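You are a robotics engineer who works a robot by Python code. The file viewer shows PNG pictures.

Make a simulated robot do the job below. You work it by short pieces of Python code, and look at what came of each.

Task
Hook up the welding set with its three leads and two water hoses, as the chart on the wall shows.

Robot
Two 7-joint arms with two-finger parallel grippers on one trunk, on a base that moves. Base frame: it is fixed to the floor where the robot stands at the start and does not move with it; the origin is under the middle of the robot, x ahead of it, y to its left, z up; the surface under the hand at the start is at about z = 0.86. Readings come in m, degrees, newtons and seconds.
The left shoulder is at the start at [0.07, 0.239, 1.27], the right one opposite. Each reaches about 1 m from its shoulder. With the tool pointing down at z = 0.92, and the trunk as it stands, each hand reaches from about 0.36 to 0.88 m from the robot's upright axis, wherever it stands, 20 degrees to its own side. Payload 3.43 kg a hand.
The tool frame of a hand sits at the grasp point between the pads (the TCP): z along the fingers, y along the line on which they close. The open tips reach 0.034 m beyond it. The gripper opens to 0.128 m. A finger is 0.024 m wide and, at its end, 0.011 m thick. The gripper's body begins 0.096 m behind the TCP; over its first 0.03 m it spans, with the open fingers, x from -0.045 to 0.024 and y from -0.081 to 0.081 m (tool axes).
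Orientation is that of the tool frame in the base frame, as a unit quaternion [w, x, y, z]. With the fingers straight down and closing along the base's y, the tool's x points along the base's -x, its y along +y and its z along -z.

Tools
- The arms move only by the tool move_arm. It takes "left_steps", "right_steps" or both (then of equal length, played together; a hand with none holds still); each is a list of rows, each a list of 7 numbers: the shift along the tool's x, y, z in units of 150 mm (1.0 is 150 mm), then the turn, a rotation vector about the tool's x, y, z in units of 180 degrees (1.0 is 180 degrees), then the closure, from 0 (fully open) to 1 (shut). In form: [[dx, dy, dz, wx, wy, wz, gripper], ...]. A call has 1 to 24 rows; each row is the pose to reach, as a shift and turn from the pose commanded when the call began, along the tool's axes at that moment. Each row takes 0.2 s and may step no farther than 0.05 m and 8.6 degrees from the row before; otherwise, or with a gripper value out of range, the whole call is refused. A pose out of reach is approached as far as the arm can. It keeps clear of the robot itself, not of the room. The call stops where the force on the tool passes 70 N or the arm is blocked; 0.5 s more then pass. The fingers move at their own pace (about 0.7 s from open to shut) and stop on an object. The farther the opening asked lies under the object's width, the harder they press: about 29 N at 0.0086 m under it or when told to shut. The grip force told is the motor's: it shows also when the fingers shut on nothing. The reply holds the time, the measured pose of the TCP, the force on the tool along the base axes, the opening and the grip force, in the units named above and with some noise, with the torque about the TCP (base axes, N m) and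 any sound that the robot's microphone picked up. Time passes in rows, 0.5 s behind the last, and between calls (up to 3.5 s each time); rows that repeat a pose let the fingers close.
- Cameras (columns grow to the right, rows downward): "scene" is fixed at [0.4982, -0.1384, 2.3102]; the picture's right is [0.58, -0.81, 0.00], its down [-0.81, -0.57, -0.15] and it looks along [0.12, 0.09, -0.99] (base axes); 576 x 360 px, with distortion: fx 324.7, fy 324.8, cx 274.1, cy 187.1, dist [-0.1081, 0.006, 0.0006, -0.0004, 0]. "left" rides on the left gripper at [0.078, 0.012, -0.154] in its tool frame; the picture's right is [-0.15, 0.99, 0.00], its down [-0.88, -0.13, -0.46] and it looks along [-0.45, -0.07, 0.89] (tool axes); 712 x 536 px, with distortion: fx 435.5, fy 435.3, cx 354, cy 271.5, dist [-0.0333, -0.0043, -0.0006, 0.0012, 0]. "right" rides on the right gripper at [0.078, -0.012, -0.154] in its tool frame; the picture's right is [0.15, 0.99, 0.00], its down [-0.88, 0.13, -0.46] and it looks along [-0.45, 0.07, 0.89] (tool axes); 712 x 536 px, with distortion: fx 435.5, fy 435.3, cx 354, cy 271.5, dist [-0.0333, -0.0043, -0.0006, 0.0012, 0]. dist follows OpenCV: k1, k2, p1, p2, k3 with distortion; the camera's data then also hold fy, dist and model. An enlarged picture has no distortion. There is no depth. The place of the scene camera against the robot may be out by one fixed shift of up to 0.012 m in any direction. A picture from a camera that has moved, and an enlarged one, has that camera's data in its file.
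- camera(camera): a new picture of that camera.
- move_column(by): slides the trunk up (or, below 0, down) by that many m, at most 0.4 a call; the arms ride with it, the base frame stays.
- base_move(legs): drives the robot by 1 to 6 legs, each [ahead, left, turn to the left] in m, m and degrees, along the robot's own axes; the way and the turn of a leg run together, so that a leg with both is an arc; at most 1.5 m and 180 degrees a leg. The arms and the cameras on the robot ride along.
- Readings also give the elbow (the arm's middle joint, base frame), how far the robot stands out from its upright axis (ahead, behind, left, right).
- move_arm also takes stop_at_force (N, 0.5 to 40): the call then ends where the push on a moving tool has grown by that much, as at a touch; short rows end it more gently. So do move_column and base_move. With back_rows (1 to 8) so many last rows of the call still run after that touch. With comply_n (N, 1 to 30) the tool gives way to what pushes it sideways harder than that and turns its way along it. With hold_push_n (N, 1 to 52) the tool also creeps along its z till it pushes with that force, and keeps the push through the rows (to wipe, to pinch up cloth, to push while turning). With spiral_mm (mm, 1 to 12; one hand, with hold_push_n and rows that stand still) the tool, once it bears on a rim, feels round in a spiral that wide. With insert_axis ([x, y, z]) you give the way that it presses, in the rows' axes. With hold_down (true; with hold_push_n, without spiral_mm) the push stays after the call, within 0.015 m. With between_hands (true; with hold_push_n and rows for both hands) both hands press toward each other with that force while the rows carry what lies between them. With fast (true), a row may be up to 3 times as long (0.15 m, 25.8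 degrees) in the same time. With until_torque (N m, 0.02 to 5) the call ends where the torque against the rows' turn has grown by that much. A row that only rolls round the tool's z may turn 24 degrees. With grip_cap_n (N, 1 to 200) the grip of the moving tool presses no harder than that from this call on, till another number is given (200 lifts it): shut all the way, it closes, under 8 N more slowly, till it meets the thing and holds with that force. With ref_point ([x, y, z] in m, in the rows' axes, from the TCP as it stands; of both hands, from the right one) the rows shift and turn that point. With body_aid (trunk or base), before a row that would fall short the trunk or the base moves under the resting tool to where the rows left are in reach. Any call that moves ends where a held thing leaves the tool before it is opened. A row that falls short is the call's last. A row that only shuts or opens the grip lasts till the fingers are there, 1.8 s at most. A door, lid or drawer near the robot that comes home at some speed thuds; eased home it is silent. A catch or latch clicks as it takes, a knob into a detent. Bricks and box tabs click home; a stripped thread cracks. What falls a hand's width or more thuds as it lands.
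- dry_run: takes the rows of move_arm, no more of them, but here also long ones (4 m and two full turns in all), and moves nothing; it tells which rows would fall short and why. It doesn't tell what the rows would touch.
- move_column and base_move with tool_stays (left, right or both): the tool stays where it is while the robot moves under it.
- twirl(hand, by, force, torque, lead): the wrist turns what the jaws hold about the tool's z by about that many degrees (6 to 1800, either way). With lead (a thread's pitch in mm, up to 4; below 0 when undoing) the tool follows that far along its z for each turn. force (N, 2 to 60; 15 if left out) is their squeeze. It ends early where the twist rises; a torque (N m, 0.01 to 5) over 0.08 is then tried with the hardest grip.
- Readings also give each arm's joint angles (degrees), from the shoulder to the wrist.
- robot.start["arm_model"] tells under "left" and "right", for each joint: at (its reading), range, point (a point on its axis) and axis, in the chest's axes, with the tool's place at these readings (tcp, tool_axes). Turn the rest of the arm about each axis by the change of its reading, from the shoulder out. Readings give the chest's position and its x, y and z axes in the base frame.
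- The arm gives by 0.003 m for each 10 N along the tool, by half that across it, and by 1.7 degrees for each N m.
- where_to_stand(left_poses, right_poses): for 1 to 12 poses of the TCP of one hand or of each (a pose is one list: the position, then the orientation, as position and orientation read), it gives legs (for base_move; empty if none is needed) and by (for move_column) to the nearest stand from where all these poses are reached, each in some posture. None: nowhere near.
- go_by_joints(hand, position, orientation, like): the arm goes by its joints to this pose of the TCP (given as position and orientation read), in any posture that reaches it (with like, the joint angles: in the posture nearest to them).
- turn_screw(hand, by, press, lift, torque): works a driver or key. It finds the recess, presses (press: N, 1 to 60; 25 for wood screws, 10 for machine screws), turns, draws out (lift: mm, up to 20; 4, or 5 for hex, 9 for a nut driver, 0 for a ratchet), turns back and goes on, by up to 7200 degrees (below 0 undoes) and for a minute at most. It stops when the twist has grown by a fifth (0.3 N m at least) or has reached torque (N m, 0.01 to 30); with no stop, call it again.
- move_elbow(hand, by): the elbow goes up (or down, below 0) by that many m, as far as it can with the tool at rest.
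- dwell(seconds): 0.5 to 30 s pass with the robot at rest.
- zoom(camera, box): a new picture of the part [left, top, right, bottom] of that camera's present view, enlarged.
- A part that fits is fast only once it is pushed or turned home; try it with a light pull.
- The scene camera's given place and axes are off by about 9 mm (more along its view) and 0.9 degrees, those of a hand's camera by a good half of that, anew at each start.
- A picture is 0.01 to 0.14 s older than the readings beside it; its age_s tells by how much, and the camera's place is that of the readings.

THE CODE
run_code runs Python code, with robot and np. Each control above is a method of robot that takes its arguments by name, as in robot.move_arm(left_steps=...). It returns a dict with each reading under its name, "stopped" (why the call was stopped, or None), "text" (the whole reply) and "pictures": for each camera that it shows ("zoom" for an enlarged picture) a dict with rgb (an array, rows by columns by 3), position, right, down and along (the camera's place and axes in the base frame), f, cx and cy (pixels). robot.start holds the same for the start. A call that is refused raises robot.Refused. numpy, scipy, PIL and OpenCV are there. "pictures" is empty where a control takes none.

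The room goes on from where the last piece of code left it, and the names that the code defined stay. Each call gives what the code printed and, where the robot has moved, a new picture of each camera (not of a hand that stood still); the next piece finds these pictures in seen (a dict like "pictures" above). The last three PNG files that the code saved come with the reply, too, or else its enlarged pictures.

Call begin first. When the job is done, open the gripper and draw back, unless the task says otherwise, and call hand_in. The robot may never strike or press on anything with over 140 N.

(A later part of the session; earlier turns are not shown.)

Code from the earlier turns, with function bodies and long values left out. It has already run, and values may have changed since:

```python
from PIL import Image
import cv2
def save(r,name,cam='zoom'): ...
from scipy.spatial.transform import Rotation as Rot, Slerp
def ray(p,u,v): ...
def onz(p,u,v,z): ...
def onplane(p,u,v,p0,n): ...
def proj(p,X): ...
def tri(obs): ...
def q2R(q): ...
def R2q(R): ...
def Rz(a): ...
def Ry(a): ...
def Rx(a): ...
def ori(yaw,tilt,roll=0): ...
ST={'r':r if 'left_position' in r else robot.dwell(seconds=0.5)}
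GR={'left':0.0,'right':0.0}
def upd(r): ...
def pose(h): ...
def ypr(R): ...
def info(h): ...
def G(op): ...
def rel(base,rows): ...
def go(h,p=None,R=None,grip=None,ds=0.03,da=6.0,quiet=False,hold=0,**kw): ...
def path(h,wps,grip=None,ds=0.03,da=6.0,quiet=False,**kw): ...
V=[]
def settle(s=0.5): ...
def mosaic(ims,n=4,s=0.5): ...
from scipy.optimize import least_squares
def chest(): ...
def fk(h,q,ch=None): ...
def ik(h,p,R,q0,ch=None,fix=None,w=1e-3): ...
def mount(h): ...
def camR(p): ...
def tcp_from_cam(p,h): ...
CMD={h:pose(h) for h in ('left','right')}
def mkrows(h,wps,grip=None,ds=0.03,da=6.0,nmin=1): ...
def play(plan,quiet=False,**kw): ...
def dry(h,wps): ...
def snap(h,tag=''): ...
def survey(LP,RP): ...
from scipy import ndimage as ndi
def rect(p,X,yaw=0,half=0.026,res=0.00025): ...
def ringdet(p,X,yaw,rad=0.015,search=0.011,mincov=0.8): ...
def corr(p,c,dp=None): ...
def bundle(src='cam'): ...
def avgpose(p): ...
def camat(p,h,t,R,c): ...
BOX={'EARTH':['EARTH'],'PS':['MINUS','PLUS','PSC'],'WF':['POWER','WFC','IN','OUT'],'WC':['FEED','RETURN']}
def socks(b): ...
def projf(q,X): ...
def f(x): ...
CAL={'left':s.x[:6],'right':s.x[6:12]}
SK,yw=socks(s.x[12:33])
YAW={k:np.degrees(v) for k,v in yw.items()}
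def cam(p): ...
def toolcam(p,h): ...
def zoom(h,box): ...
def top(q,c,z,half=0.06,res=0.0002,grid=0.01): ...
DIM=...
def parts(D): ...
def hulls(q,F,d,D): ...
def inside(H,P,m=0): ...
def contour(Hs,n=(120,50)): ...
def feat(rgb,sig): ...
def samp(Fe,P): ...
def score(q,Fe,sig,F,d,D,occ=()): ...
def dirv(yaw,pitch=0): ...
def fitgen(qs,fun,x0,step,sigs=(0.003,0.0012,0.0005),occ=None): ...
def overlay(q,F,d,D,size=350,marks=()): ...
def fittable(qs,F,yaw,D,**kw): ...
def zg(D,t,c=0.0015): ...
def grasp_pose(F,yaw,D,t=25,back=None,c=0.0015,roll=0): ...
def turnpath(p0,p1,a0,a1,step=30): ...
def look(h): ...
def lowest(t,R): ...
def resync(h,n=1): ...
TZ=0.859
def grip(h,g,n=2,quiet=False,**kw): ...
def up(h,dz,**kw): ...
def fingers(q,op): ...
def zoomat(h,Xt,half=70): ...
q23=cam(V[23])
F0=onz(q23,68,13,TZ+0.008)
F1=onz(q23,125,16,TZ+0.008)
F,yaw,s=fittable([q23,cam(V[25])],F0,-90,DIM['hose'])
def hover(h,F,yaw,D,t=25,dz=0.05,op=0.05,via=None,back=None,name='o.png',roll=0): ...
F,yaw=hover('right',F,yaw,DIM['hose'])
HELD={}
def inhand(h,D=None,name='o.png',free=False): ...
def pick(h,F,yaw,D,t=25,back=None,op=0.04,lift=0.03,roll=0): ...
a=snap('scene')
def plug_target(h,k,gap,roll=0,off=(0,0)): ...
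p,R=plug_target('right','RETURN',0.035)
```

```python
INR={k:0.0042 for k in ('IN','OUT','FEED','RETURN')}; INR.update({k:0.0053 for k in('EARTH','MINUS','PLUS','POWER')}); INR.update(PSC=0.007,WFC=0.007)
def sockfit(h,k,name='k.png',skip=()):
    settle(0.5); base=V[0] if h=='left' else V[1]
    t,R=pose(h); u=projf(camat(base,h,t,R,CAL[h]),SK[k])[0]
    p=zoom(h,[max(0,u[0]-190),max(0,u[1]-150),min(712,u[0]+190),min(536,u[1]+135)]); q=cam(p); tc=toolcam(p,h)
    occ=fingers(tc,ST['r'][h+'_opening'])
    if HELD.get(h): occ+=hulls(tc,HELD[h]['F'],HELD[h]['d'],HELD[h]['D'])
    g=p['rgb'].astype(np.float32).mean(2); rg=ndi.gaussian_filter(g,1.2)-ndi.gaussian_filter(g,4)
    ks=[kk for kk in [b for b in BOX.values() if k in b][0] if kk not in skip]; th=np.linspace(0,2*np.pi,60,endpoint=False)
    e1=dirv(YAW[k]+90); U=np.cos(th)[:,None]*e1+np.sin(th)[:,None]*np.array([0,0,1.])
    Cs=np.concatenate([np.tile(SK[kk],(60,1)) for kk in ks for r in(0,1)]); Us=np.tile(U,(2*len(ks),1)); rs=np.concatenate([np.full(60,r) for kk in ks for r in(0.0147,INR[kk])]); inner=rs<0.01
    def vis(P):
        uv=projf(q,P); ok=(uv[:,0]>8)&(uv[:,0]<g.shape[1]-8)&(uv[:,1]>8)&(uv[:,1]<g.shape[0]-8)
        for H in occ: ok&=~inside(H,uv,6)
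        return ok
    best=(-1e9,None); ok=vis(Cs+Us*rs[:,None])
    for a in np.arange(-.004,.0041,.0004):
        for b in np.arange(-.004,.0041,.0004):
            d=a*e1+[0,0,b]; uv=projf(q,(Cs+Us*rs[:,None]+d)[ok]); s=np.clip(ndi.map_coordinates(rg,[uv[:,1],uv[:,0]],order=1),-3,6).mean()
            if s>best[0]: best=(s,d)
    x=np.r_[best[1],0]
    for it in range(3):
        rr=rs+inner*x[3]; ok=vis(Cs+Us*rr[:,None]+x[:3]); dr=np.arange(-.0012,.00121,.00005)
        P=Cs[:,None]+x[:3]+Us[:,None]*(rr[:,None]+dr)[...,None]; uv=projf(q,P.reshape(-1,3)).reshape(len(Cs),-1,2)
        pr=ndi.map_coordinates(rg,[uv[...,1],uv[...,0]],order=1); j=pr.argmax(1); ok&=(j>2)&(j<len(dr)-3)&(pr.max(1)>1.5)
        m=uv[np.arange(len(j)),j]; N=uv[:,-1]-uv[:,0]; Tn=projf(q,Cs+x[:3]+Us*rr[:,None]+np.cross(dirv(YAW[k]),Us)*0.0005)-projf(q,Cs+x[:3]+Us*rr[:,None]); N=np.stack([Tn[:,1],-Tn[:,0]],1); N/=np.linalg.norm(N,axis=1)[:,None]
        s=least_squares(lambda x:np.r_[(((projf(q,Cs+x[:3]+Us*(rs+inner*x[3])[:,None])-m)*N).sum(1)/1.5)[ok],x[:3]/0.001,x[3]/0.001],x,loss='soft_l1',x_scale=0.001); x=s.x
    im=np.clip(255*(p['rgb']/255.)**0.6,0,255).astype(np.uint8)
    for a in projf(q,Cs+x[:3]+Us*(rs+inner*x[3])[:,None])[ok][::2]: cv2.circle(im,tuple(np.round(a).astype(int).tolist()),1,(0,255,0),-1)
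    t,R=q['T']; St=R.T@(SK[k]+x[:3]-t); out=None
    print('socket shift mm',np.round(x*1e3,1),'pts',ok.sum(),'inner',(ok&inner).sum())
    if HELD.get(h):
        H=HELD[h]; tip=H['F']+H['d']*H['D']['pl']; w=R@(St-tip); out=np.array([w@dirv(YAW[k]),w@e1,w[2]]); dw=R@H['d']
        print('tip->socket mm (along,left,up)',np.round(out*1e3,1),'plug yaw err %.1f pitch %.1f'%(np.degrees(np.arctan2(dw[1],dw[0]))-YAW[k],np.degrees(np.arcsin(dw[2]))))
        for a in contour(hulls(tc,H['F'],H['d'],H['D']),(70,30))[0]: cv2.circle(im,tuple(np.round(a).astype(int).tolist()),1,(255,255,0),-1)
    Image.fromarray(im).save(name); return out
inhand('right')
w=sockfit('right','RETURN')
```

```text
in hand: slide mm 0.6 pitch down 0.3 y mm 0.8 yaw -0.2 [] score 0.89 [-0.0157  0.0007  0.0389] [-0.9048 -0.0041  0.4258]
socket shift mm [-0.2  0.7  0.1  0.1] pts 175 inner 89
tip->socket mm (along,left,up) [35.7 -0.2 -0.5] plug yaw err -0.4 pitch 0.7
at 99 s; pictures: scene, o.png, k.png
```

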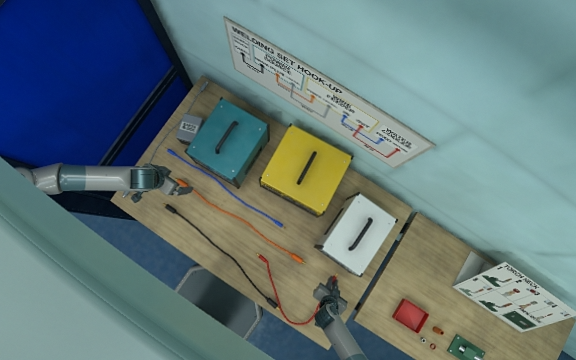

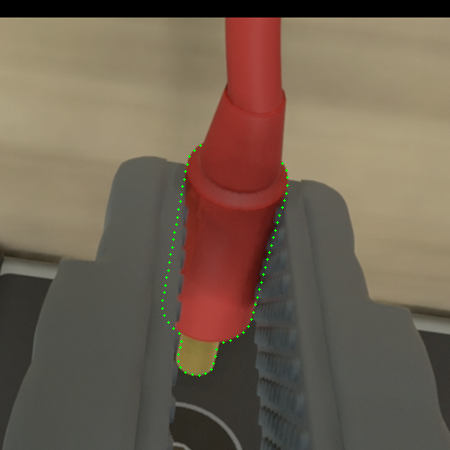

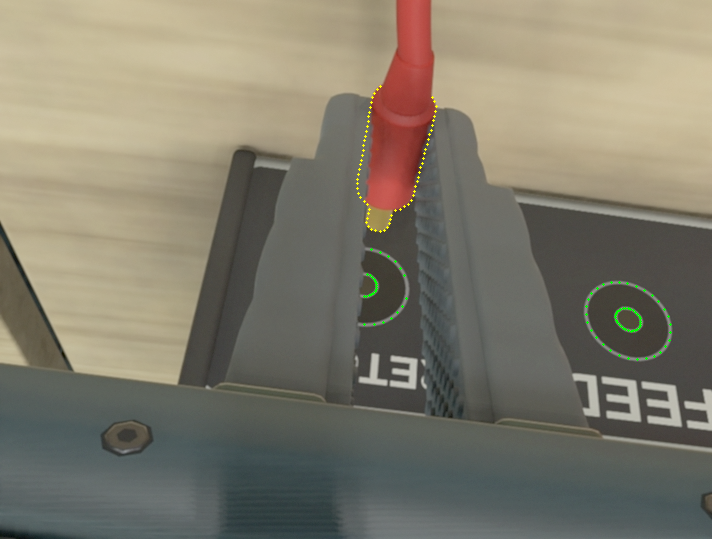

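```python
def nudge(h,k,a=0,l=0,u=0,**kw):
    return go(h,CMD[h][0]+dirv(YAW[k])*a+dirv(YAW[k]+90)*l+np.array([0,0,u]),**kw)
def force(h,k):
    r=settle(0.6); f=np.array(r[h+'_mean force']); o=np.array([f@dirv(YAW[k]),f@dirv(YAW[k]+90),f[2]]); return np.round(o,1)
nudge('right','RETURN',w[0]-0.006,w[1],w[2],ds=0.008,hold=1,quiet=True)
w=sockfit('right','RETURN',name='k1.png')
nudge('right','RETURN',0.002,w[1],w[2],hold=1,quiet=True)
r=nudge('right','RETURN',w[0]-0.002+0.018,ds=0.0015,stop_at_force=6)
print(force('right','RETURN'))
inhand('right')
w=sockfit('right','RETURN')
```

```text
socket shift mm [-0.2  0.8  0.2  0.1] pts 150 inner 82
tip->socket mm (along,left,up) [ 5.2  0.1 -0.2] plug yaw err -0.4 pitch 0.7
  >> ["stopped in row 7 (right hand): the force on the tool changed by as much as was asked; the commanded pose now lies on the row's line, as far along as the tool got"]
right p [ 0.5295 -0.4456  0.9395] yaw/tilt/roll [-0.84 25.77  0.07] F [-2.0, 0.8, 1.3] open 0.0138 gf 28.8 q [75.4, 56.2, -118.2, 108.3, -145.5, 47.4, -97.5] elb [0.2693, -0.6709, 1.3576]
[-1.4  0.8  0.3]
in hand: slide mm 0.5 pitch down -1.0 y mm 0.8 yaw -0.1 [] score 0.91 [-0.0158  0.0008  0.0385] [-0.9142 -0.0018  0.4053]
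socket shift mm [-0.2  1.1 -0.1  0.2] pts 120 inner 60
tip->socket mm (along,left,up) [-0.2  0.9 -0.8] plug yaw err -0.1 pitch 1.8
at 105 s; pictures: scene, right, k1.png, o.png, k.png
```

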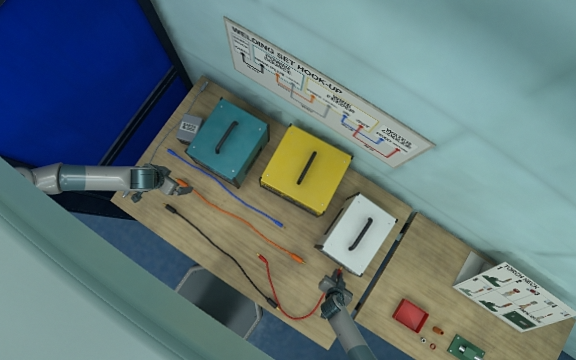

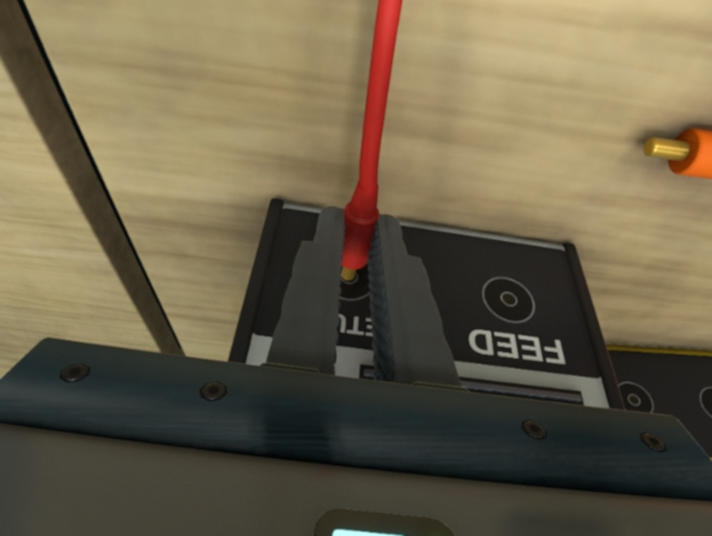

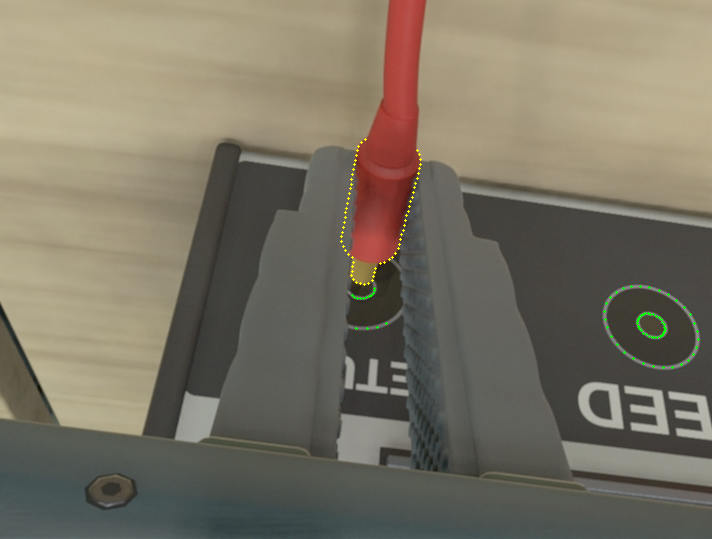

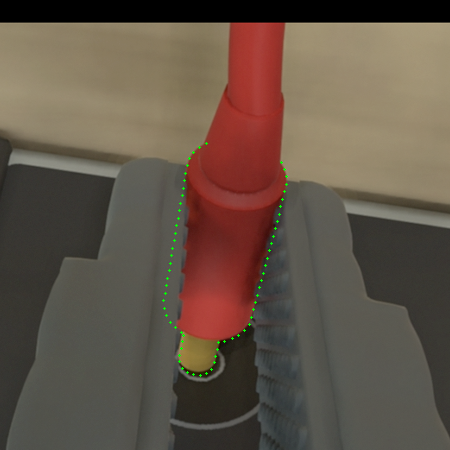

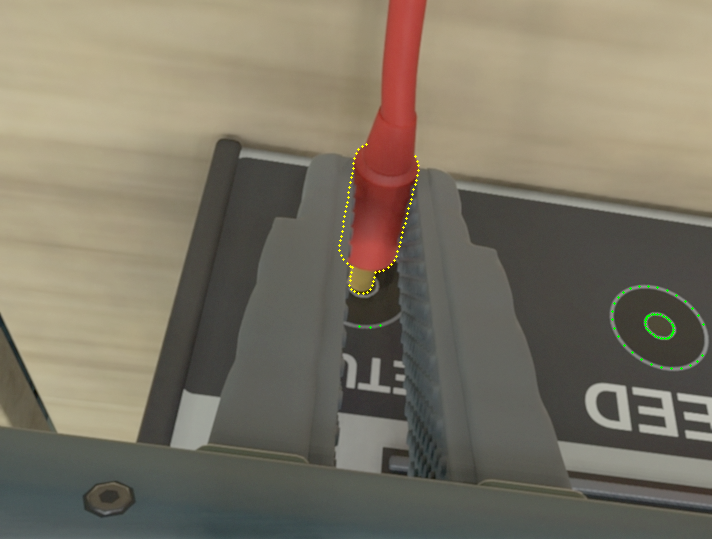

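```python
nudge('right','RETURN',-0.002,w[1],w[2],hold=1,quiet=True)
inhand('right')
w=sockfit('right','RETURN',name='k1.png')
r=nudge('right','RETURN',w[0]+0.018,ds=0.001,stop_at_force=8)
print(force('right','RETURN'))
inhand('right')
w=sockfit('right','RETURN')
```

```text
in hand: slide mm 0.5 pitch down -0.0 y mm 0.8 yaw -0.0 [] score 0.87 [-0.0157  0.0008  0.0388] [-0.9075 -0.0005  0.4201]
socket shift mm [-0.  -0.1 -0.1  0.1] pts 144 inner 76
tip->socket mm (along,left,up) [ 0.7 -0.4  1. ] plug yaw err -0.1 pitch 0.8
  >> ["stopped in row 7 (right hand): the force on the tool changed by as much as was asked; the commanded pose now lies on the row's line, as far along as the tool got"]
right p [ 0.5298 -0.4444  0.9397] yaw/tilt/roll [-0.96 25.77  0.1 ] F [-4.0, -1.4, 1.9] open 0.0138 gf 29.1 q [75.2, 56.0, -118.0, 108.2, -145.5, 47.7, -97.3] elb [0.2704, -0.669, 1.3556]
[-3.5 -0.8  2.2]
in hand: slide mm 0.6 pitch down -1.0 y mm 0.8 yaw -0.1 [] score 0.91 [-0.0159  0.0008  0.0385] [-0.9146 -0.0016  0.4044]
socket shift mm [-0.3  1.8  0.2  0.1] pts 120 inner 60
tip->socket mm (along,left,up) [-0.6 -0.2 -0.6] plug yaw err -0.2 pitch 1.8
at 109 s; pictures: scene, k1.png, o.png, k.png
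```

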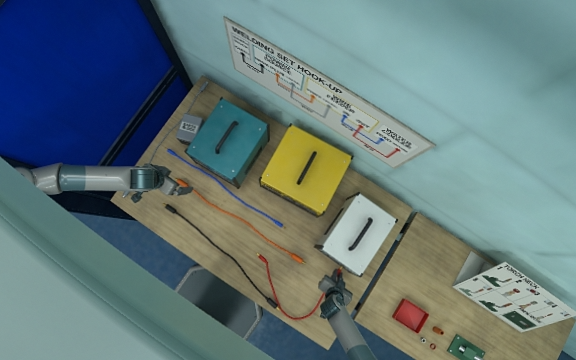

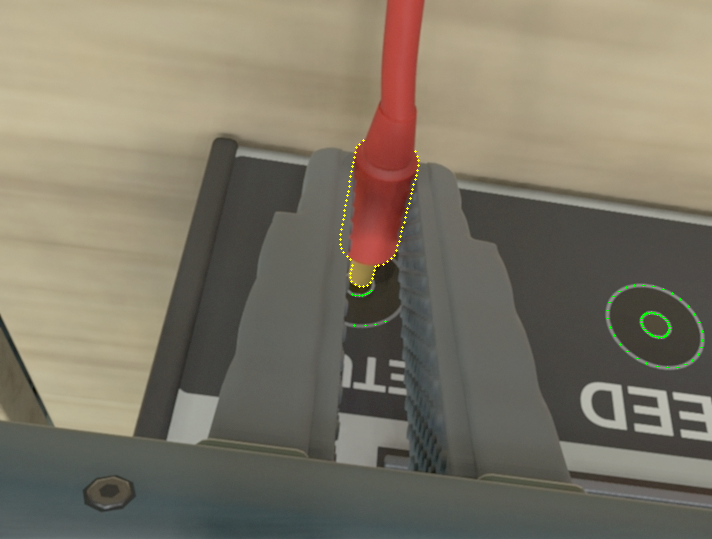

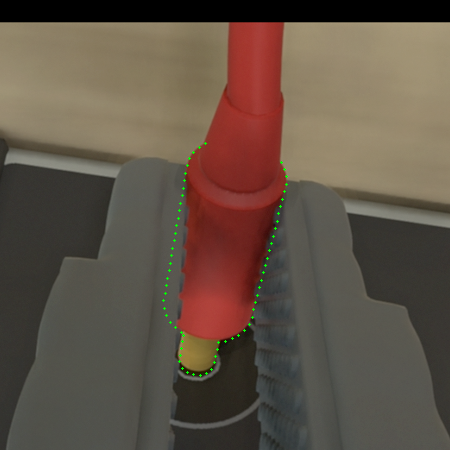

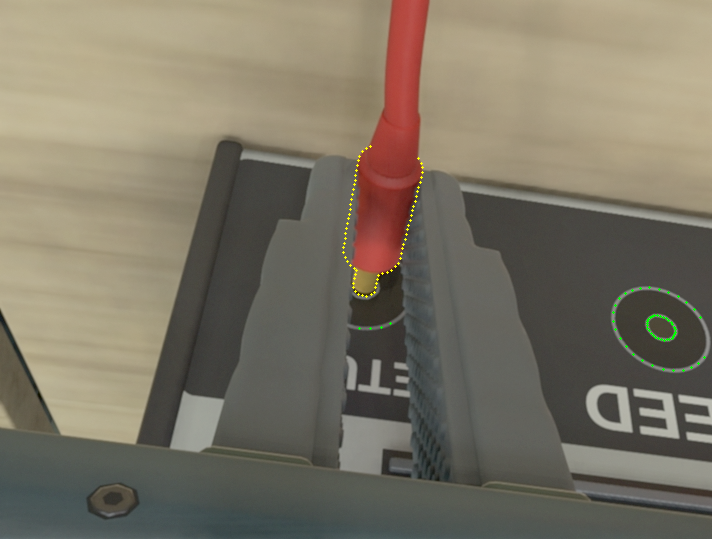

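```python
def push(h,k,N=20,spiral=2,n=3):
    p,R=CMD[h]; ax=[float(v) for v in R.T@dirv(YAW[k])]; p0=pose(h)[0]
    kw=dict(hold_push_n=N,insert_axis=ax)
    if spiral: kw['spiral_mm']=spiral
    r=play({h:[(p,R,GR[h])]*n},**kw); w=pose(h)[0]-p0
    print('moved mm',np.round(np.array([w@dirv(YAW[k]),w@dirv(YAW[k]+90),w[2]])*1e3,1),'force',force(h,k)); return r
nudge('right','RETURN',-0.002,0,0.0007,hold=1,quiet=True)
r=push('right','RETURN')
print(r['text'])
p=zoomat('right',HELD['right']['F'],70); save(p,'z.png')
w=sockfit('right','RETURN')
```

```text
>> ['the right tool went since the first touch: [0.016, -0.0013, 0.0028]', 'heard: snap', 'stopped in row 3 (right hand): it sank and bears again, or is held from two sides; the commanded pose is now the measured one']
right p [ 0.5458 -0.4464  0.9422] yaw/tilt/roll [-0.8  22.01  0.51] F [-6.2, -1.4, 2.6] open 0.0138 gf 29.2 q [78.1, 54.1, -119.0, 104.2, -135.4, 45.9, -104.3] elb [0.2863, -0.6606, 1.3638]
moved mm [16.4 -3.1  2.4] force [-3.9 -0.9  1.9]
time: 115.1
left_position: [0.4724, 0.2998, 1.1188]
left_orientation: [0.103, -0.001, 0.995, -0.001]
left_contact_force: [-0.6, 0.9, 0.6]
left_mean force: [0.12, 0.0, -0.02]
left_wrist_torque: [0.03, 0.02, 0.03]
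left_opening: 0.1279
left_finger_force: 0.0
left_joint angles: [100.5, 68.7, -117.7, 122.1, -106.8, 66.0, -122.7]
left_elbow: [0.2016, 0.5397, 1.4559]
right_position: [0.5458, -0.4464, 0.9422]
right_orientation: [0.191, 0.006, 0.982, 0.003]
right_contact_force: [-6.2, -1.4, 2.6]
right_mean force: [-8.16, -0.61, 2.38]
right_wrist_torque: [-0.04, -0.03, 0.0]
right_opening: 0.0138
right_finger_force: 29.2
right_joint angles: [78.1, 54.1, -119.0, 104.2, -135.4, 45.9, -104.3]
right_elbow: [0.2863, -0.6606, 1.3638]
right joints allow a turn about the tool's z of: [350.0, -90.0]
the right tool went since the first touch: [0.016, -0.0013, 0.0028]
trunk travel left (down, up): [-0.916, 0.024]
robot x, y, heading: [-0.0536, -0.09, -0.3]
stands out: [0.62, 0.299, 0.709, 0.654]
chest position: [-0.0453, -0.0906, 1.4362]
chest axes: [[1.0, 0.0003, -0.0029], [-0.0003, 1.0, -0.0002], [0.0029, 0.0002, 1.0]]
heard: snap
stops so far: 1
stopped in row 3 (right hand): it sank and bears again, or is held from two sides; the commanded pose is now the measured one
socket shift mm [-0.7  0.9 -0.1  0.1] pts 105 inner 60
tip->socket mm (along,left,up) [-15.3   0.1  -1. ] plug yaw err 0.1 pitch -1.8
at 116 s; pictures: scene, right, z.png, k.png
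```

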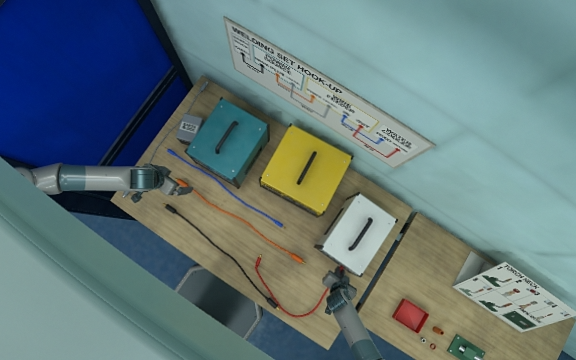

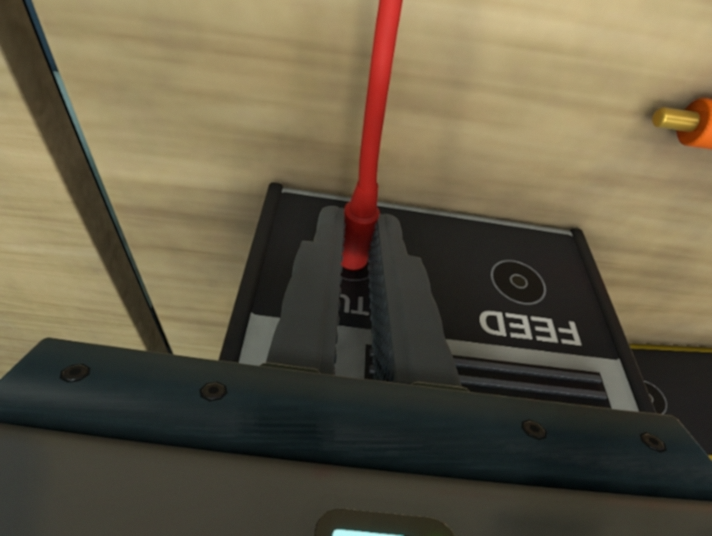

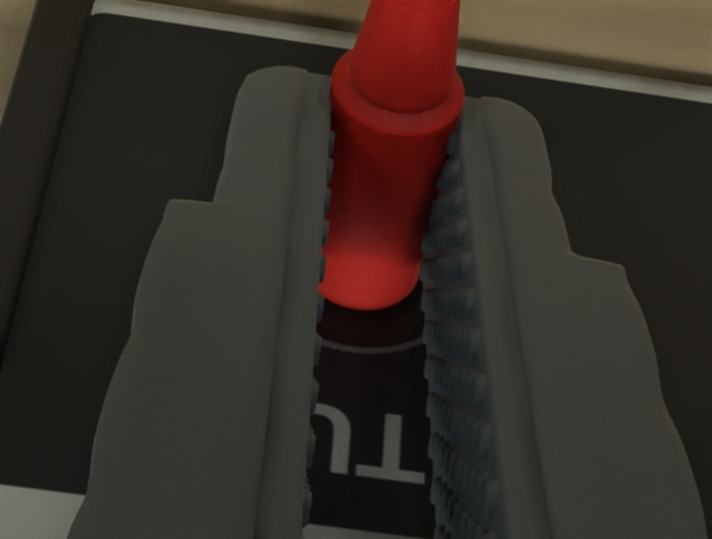

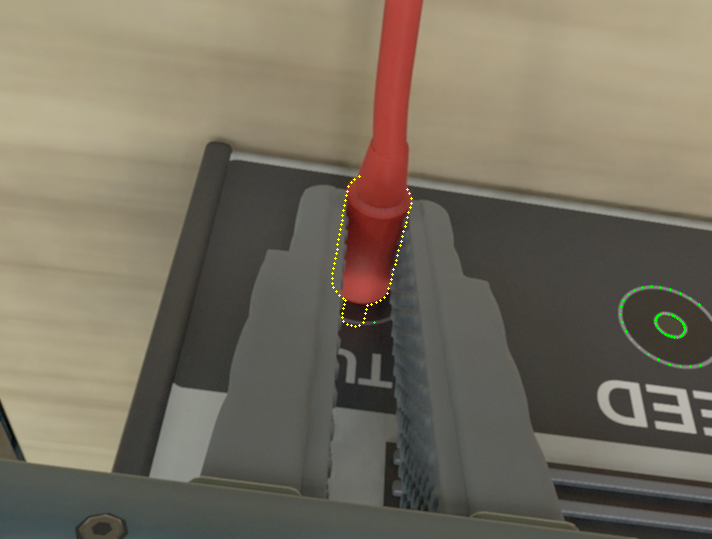

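```python
def tug(h,k,N=4):
    f=force(h,k); print('start',f)
    for i in range(8):
        nudge(h,k,-0.0007,hold=1,quiet=True); f=force(h,k); print(' pull',f)
        if f[0]>N: break
    return i+1,f
n,f=tug('right','RETURN')
w=sockfit('right','RETURN')
```

```text
start [-3.7 -1.1  1.4]
 pull [-3.5 -0.9  1.6]
 pull [-0.5 -1.3  1.6]
 pull [ 2.6 -0.2 -0.4]
 pull [ 3.8 -1.1 -0.4]
 pull [ 5.3 -0.4 -1.3]
socket shift mm [-0.8  0.8 -0.3  0.1] pts 106 inner 60
tip->socket mm (along,left,up) [-15.5   0.1  -1. ] plug yaw err 0.3 pitch -1.4
at 123 s; pictures: scene, k.png
```

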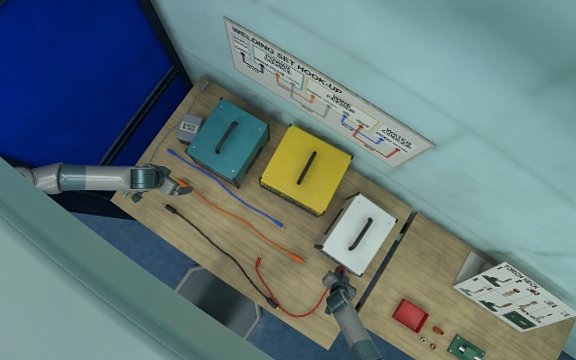

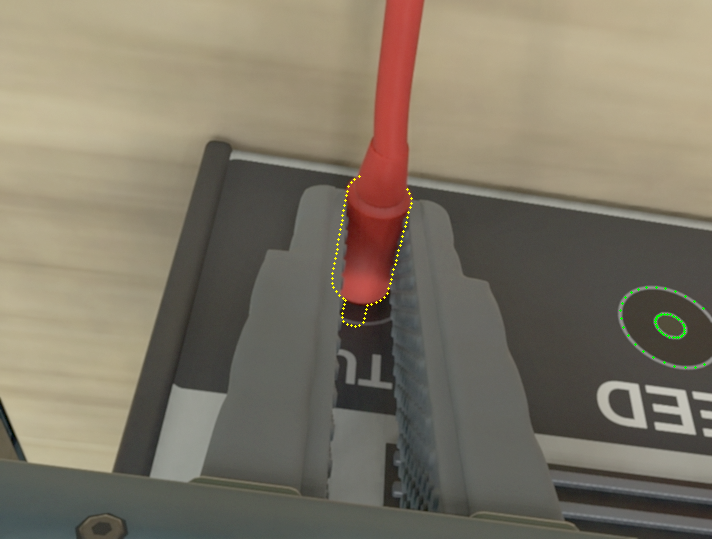

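```python
def release(h,k,fwd=0.0018,op=0.04):
    nudge(h,k,fwd,hold=1,quiet=True)
    grip(h,G(op),4,quiet=True); HELD[h]=None
    p,R=CMD[h]; go(h,p-R[:,2]*0.035,ds=0.012,quiet=True)
    go(h,CMD[h][0]-dirv(YAW[k])*0.02+[0,0,0.025],ds=0.02,quiet=True); resync(h)
release('right','RETURN')
q=cam(V[11]); F0=onz(q,277,118,TZ+0.011); F,yaw,s=fittable([q,cam(V[23]),cam(V[29])],F0,-90,DIM['big']); print(F,yaw,s)
go('right',[0.45,-0.40,1.0],ori(0,25),quiet=True)
F,yaw=hover('right',F,yaw,DIM['big'],dz=0.05)
u=projf(cam(V[-1]),SK['RETURN'])[0]; print(u)
p=zoom('right',[u[0]-80,u[1]-50,u[0]+50,u[1]+50]); save(p,'z.png')
```

```text
[ 0.4963 -0.2959  0.87  ] -88.18266200606041 0.7817436059316
right p [ 0.4929 -0.2583  0.9465] yaw/tilt/roll [-88.23  24.91  -0.14] F [-0.1, 0.5, -0.5] open 0.0499 gf 0.1 q [62.0, 23.3, -93.5, 95.4, -124.4, 102.4, -16.1] elb [0.3757, -0.4677, 1.2434]
plug [ 0.4974 -0.2944  0.87  ] -88.3 0.79
[417.3438 386.8694]
at 133 s; pictures: scene, right, o.png, z.png
```

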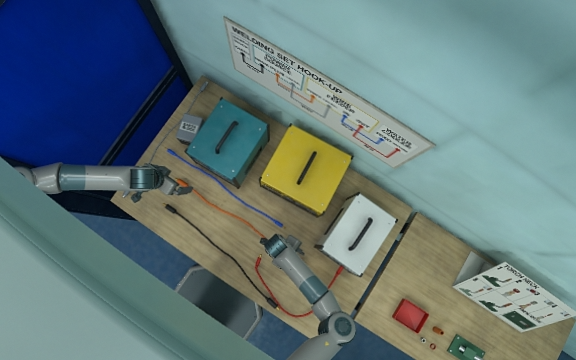

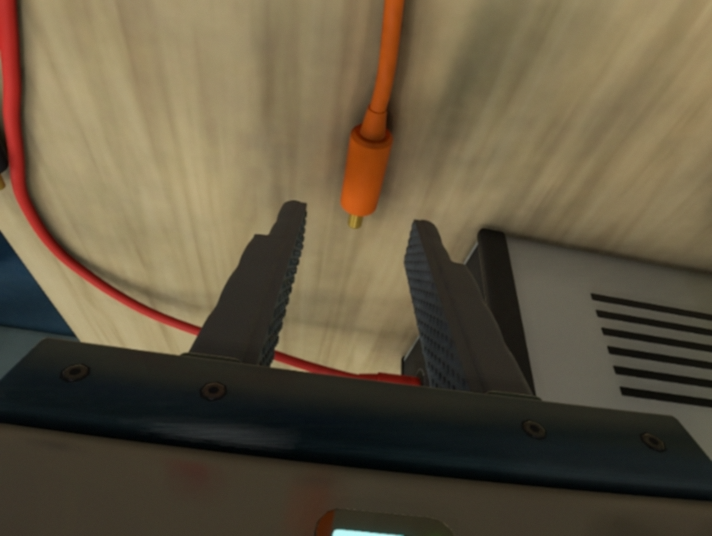

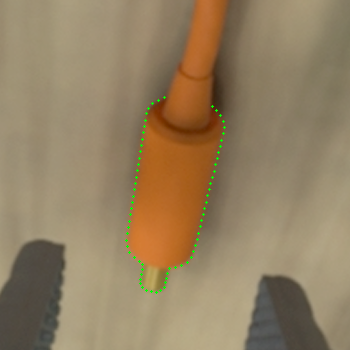

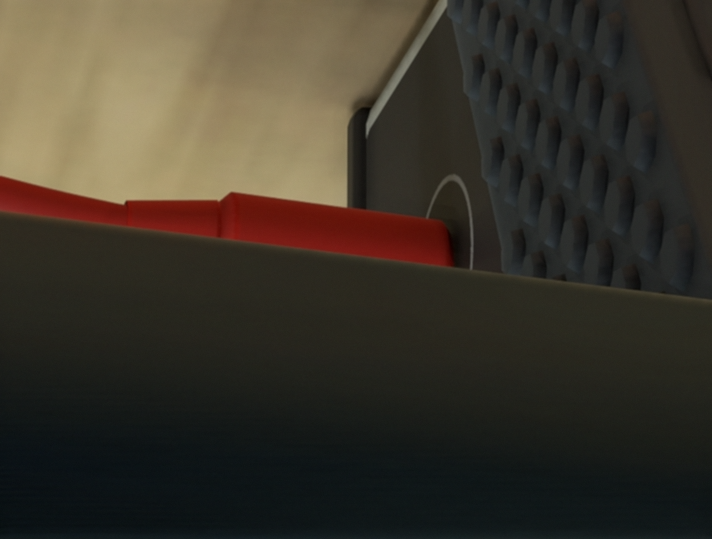

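```python
if pick('right',F,yaw,DIM['big'],op=0.045,lift=0.04):
    p,R=plug_target('right','POWER',0.035); print(p)
    r=path('right',[([0.49,-0.20,0.95],ori(-65,25)),([0.50,-0.10,0.955],ori(-35,25)),([0.53,-0.02,0.95],ori(-5,25)),(p,R)],ds=0.02,da=5)
    settle(); inhand('right'); w=sockfit('right','POWER')
```

```text
>> ["stopped in row 7 (right hand): the force on the tool changed by as much as was asked; the commanded pose now lies on the row's line, as far along as the tool got"]
lowest 0.8601
plug [ 0.4992 -0.2945  0.87  ] -88.1 0.82
right p [ 0.497  -0.2561  0.8969] yaw/tilt/roll [-88.21  24.98  -0.23] F [-0.3, 0.1, 0.0] open 0.0191 gf 28.8 q [58.9, 21.5, -95.6, 89.0, -127.4, 97.5, -17.8] elb [0.3695, -0.4564, 1.2223]
in hand: slide mm 0.5 pitch down 0.5 y mm 0.8 yaw 0.3 [] score 0.94 [-0.0232  0.0009  0.0399] [-0.9036  0.0045  0.4284]
[ 0.5785 -0.0056  0.937 ]
right p [ 0.5749 -0.007   0.9369] yaw/tilt/roll [ 6.01 25.23 -0.05] F [-0.8, -0.8, -0.1] open 0.0191 gf 28.4 q [72.2, 3.3, -111.2, 83.9, -134.7, 65.7, -87.2] elb [0.4249, -0.3236, 1.2933]
in hand: slide mm 0.4 pitch down -0.1 y mm 0.8 yaw -0.1 [] score 0.99 [-0.0233  0.0008  0.0396] [-0.908  -0.0022  0.4189]
socket shift mm [ 0.  0.  0. -0.] pts 216 inner 120
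tip->socket mm (along,left,up) [37.6  1.2 -0.2] plug yaw err -0.3 pitch 0.5
at 146 s; pictures: scene, right, o.png, k.png
```

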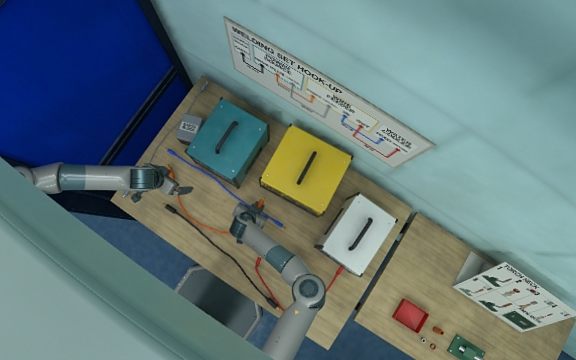

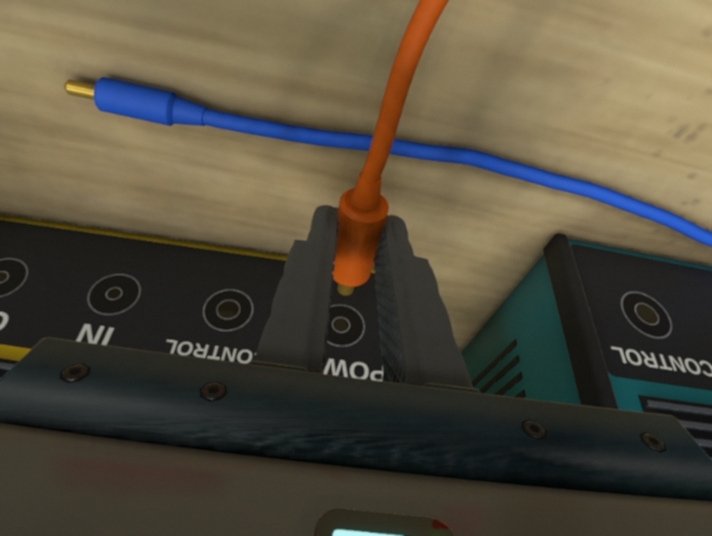

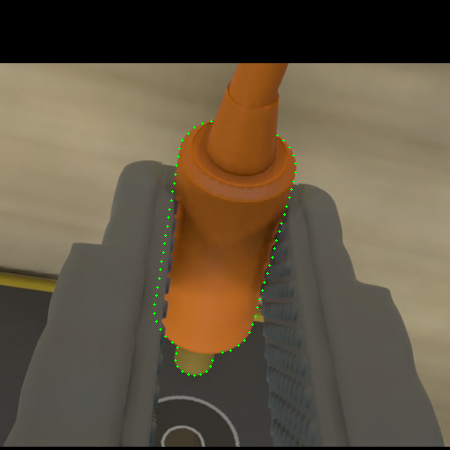

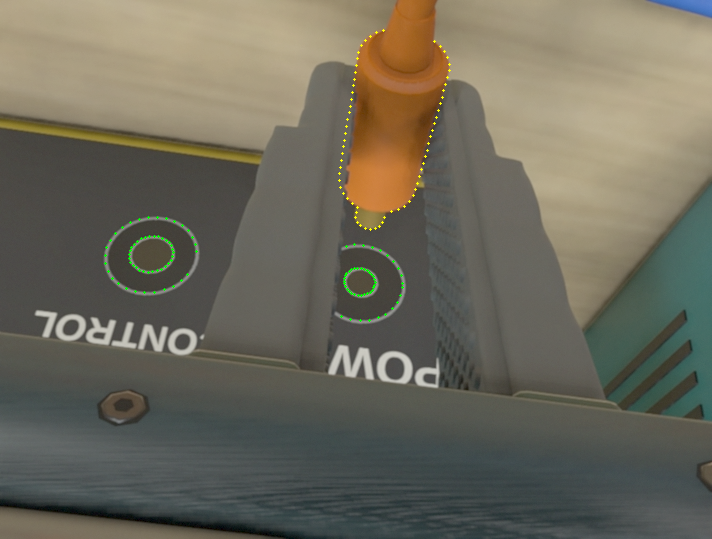

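```python
def closein(h,k,w,gap=0.005,bias=0.0004,**kw):
    nudge(h,k,w[0]-gap,w[1],w[2]+bias,ds=0.008,hold=1,quiet=True)
    w=sockfit(h,k,name='k1.png',**kw)
    nudge(h,k,w[0]-0.002,w[1],w[2]+bias,hold=1,quiet=True)
    return w
w=closein('right','POWER',w)
r=push('right','POWER')
p=zoomat('right',HELD['right']['F'],70); save(p,'z.png')
w=sockfit('right','POWER')
```

```text
socket shift mm [-0.3  0.2  0.9 -0.1] pts 175 inner 94
tip->socket mm (along,left,up) [4.  0.  1.3] plug yaw err -0.3 pitch 0.5
  >> ['the right tool went since the first touch: [0.009, 0.0015, 0.0032]', 'stopped in row 3 (right hand): it sank and bears again, or is held from two sides; the commanded pose is now the measured one']
right p [0.6281 0.0014 0.9408] yaw/tilt/roll [ 5.97 20.96 -0.76] F [-8.0, -3.2, 4.2] open 0.0191 gf 29.1 q [73.0, -0.7, -108.8, 68.8, -122.8, 61.6, -101.5] elb [0.4269, -0.2942, 1.3014]
moved mm [17.9  1.5  1.9] force [-7.6 -1.8  2.7]
socket shift mm [-0.2  0.5 -0.4 -0.2] pts 127 inner 60
tip->socket mm (along,left,up) [-13.3  -0.2   0.1] plug yaw err -0.6 pitch -3.8
at 157 s; pictures: scene, right, k1.png, z.png, k.png
```

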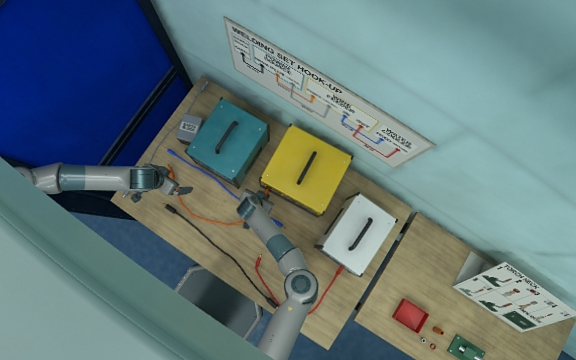

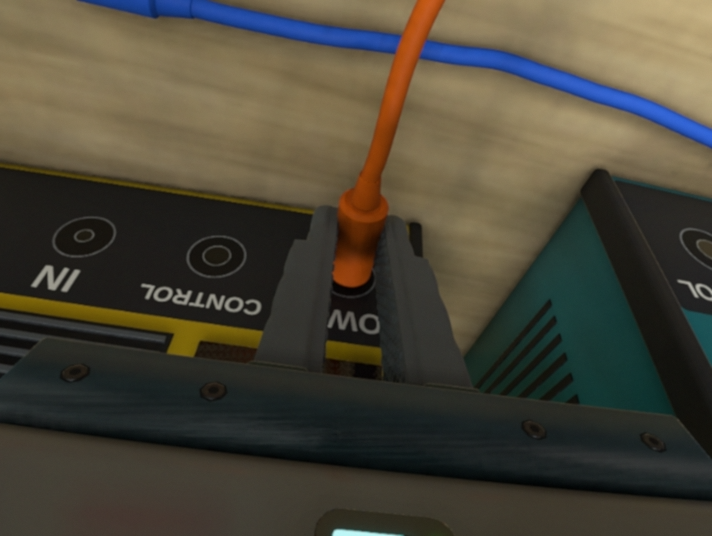

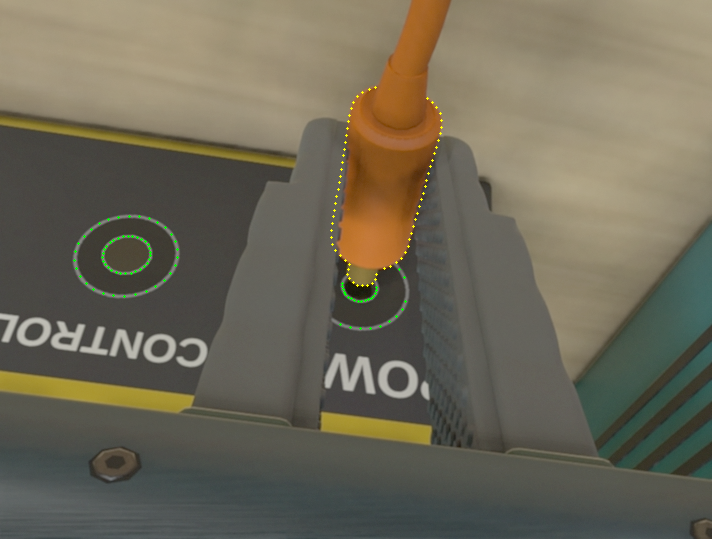

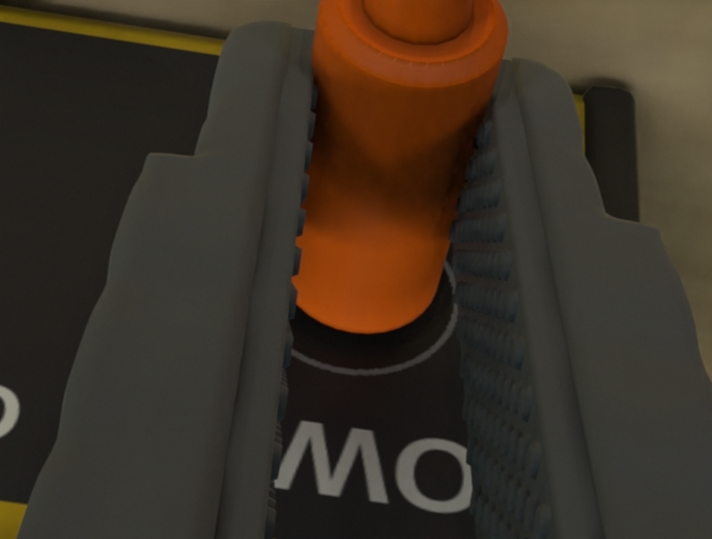

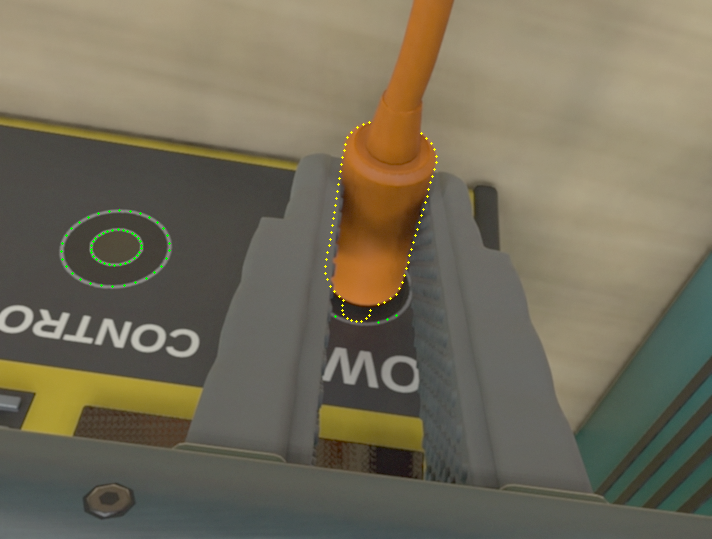

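```python
def straighten(h,k,dp,dy=0,back=0.0):
    H=HELD[h]; p,R=CMD[h]; c=p+R@(H['F']+H['d']*H['D']['pl']*0.6)
    Q=Rot.from_rotvec(np.radians(dy)*np.array([0,0,1.])).as_matrix()@Rot.from_rotvec(-np.radians(dp)*dirv(YAW[k]+90)).as_matrix()
    return go(h,c+Q@(p-c)-dirv(YAW[k])*back,Q@R,da=1.5,hold=1,quiet=True)
straighten('right','POWER',3.8,0.5,0.001); print(force('right','POWER'))
for i in range(8):
    r=nudge('right','POWER',0.0015,hold=1,quiet=True); f=force('right','POWER'); print(i,f,np.round(pose('right')[0],4),ypr(pose('right')[1]))
    if 'snap' in r['text'] or 'click' in r['text'] or f[0]<-30: break
w=sockfit('right','POWER')
```

```text
[-2.3 -1.4  1. ]
0 [-5.4 -1.8  2.8] [0.6266 0.0002 0.9384] [ 6.53 24.27 -0.35]
1 [-9.3 -3.3  3.6] [0.6267 0.0004 0.9385] [ 6.42 24.02 -0.43]
2 [-12.7  -3.4   4.2] [0.6268 0.0004 0.9386] [ 6.44 24.01 -0.55]
3 [-15.2  -3.5   4.6] [0.6269 0.0005 0.9388] [ 6.44 23.9  -0.54]
!! off target right 0.0057 1.1
4 [-17.8  -3.1   4.4] [0.6275 0.001  0.9394] [ 6.44 23.67 -0.53]
  >> ['heard: snap']
5 [-13.4  -3.2   3.4] [ 0.6302 -0.0001  0.9387] [ 6.41 23.79 -0.41]
socket shift mm [-0.2 -0.5  0.3 -0.2] pts 125 inner 60
tip->socket mm (along,left,up) [-17.2  -0.3  -0.2] plug yaw err -0.0 pitch -1.0
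at 166 s; pictures: scene, k.png
```

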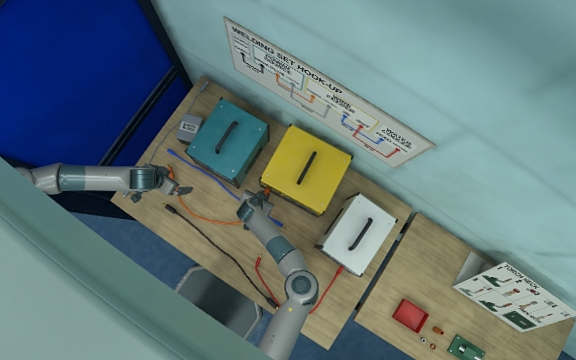

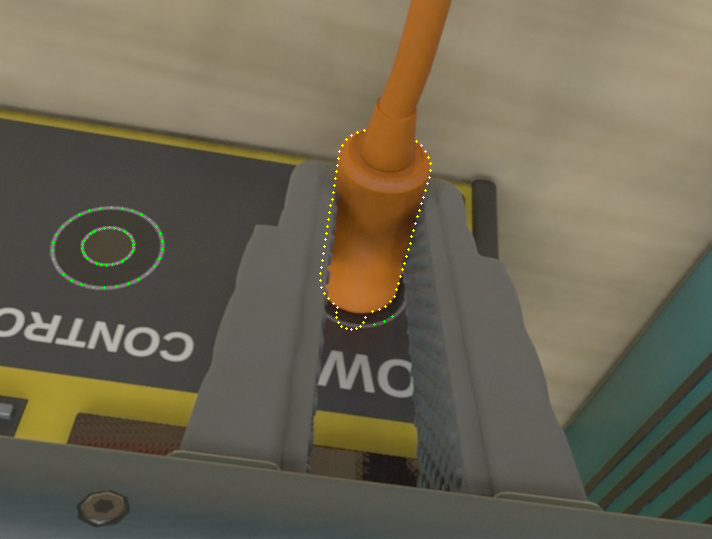

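```python
def tug(h,k,N=4):
    f=force(h,k); print('start',f)
    if f[0]<-4: nudge(h,k,f[0]*0.00033,ds=0.002,hold=1,quiet=True); f=force(h,k); print(' eased',f)
    for i in range(8):
        r=nudge(h,k,-0.0008,hold=1,quiet=True); f=force(h,k); print(' pull',f)
        if f[0]>N: return True
    return False
ok=tug('right','POWER')
w=sockfit('right','POWER')
if ok and w[0]<-0.0165: release('right','POWER')
go('right',[0.50,-0.10,1.05],ori(0,15))
```

```text
start [-13.3  -3.    3.3]
 eased [-6.  -1.4  2.5]
 pull [-2.9 -0.9  2.2]
 pull [-2.8 -0.9  2. ]
 pull [ 1.3 -1.6  2.8]
 pull [ 4.  -0.8  0.2]
 pull [ 7.1 -0.3  0.5]
socket shift mm [-0.   0.1  0.4 -0.2] pts 126 inner 60
tip->socket mm (along,left,up) [-17.3  -0.3  -0.3] plug yaw err -0.1 pitch 0.1
right p [ 0.4996 -0.0984  1.0509] yaw/tilt/roll [ 0.35 14.82 -0.05] F [0.3, -0.7, 0.3] open 0.0405 gf 0.1 q [82.6, 17.3, -106.1, 110.1, -118.6, 77.3, -81.3] elb [0.4325, -0.4247, 1.3736]
at 182 s; pictures: scene, right, k.png
```

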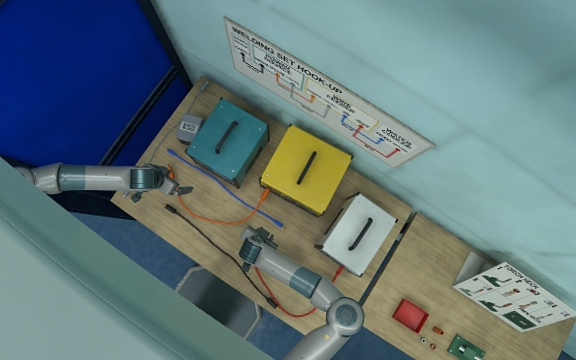

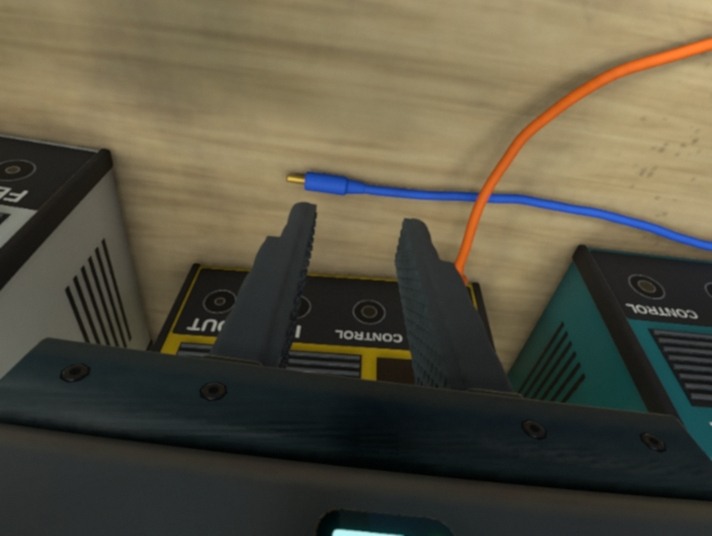

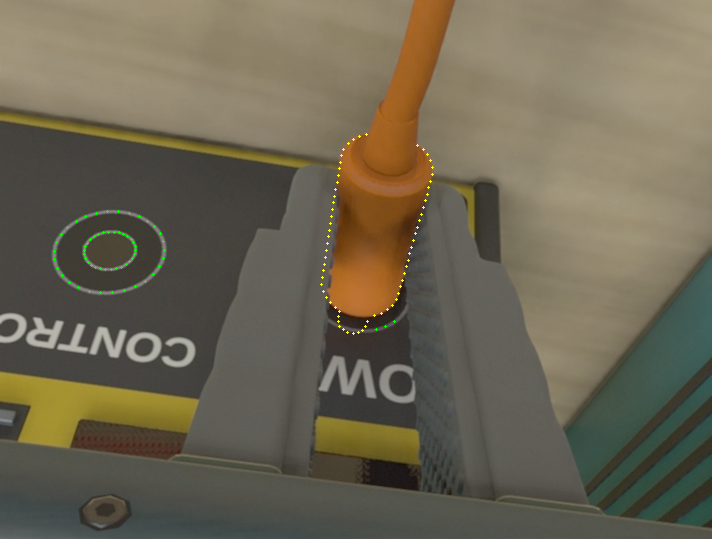

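```python
path('right',turnpath(CMD['right'][0],[0.39,-0.17,0.98],[0,15],[55,22]),grip=G(0.05))
q=look('right')
```

```text
right p [ 0.3884 -0.1688  0.9837] yaw/tilt/roll [55.06 21.88  0.31] F [-0.1, 0.4, -0.5] open 0.0501 gf 0.1 q [79.8, 33.8, -122.7, 128.4, -143.0, 53.6, -121.0] elb [0.3827, -0.545, 1.3503]
at 185 s; pictures: scene, right
```

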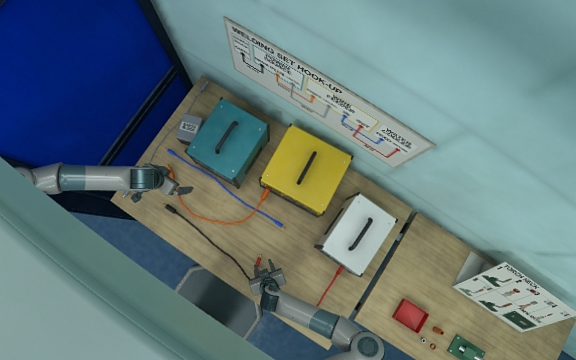

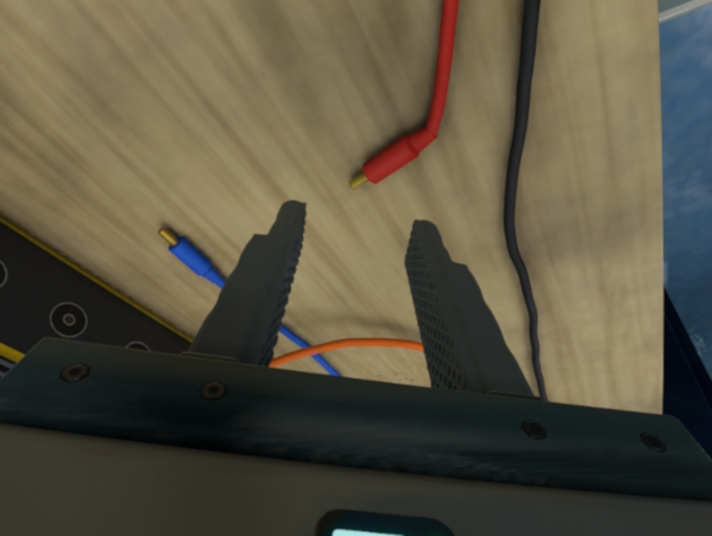

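```python
def guess(q,front,rear,D):
    a=onz(q,*front,TZ+D['r']);b=onz(q,*rear,TZ+D['r']); y=np.degrees(np.arctan2(*(a-b)[1::-1]))
    F,y2,s=fittable([q],a,y,D); print('guess',a,round(y,1),'fit',F,round(y2,1),round(s,2)); return F,y2
F,yaw=guess(q,(369,174),(412,146),DIM['hose'])
F,yaw=hover('right',F,yaw,DIM['hose'],dz=0.04)
```

```text
guess [ 0.4041 -0.1343  0.867 ] 13.9 fit [ 0.4038 -0.1348  0.867 ] 14.9 0.76
right p [ 0.3729 -0.1444  0.9397] yaw/tilt/roll [14.87 24.6   0.29] F [0.5, 0.0, -0.7] open 0.0501 gf 0.0 q [60.3, 26.1, -111.4, 126.9, -157.4, 83.8, -82.3] elb [0.36, -0.4937, 1.2264]
plug [ 0.4039 -0.135   0.867 ] 15.0 0.78
at 187 s; pictures: scene, right, o.png
```

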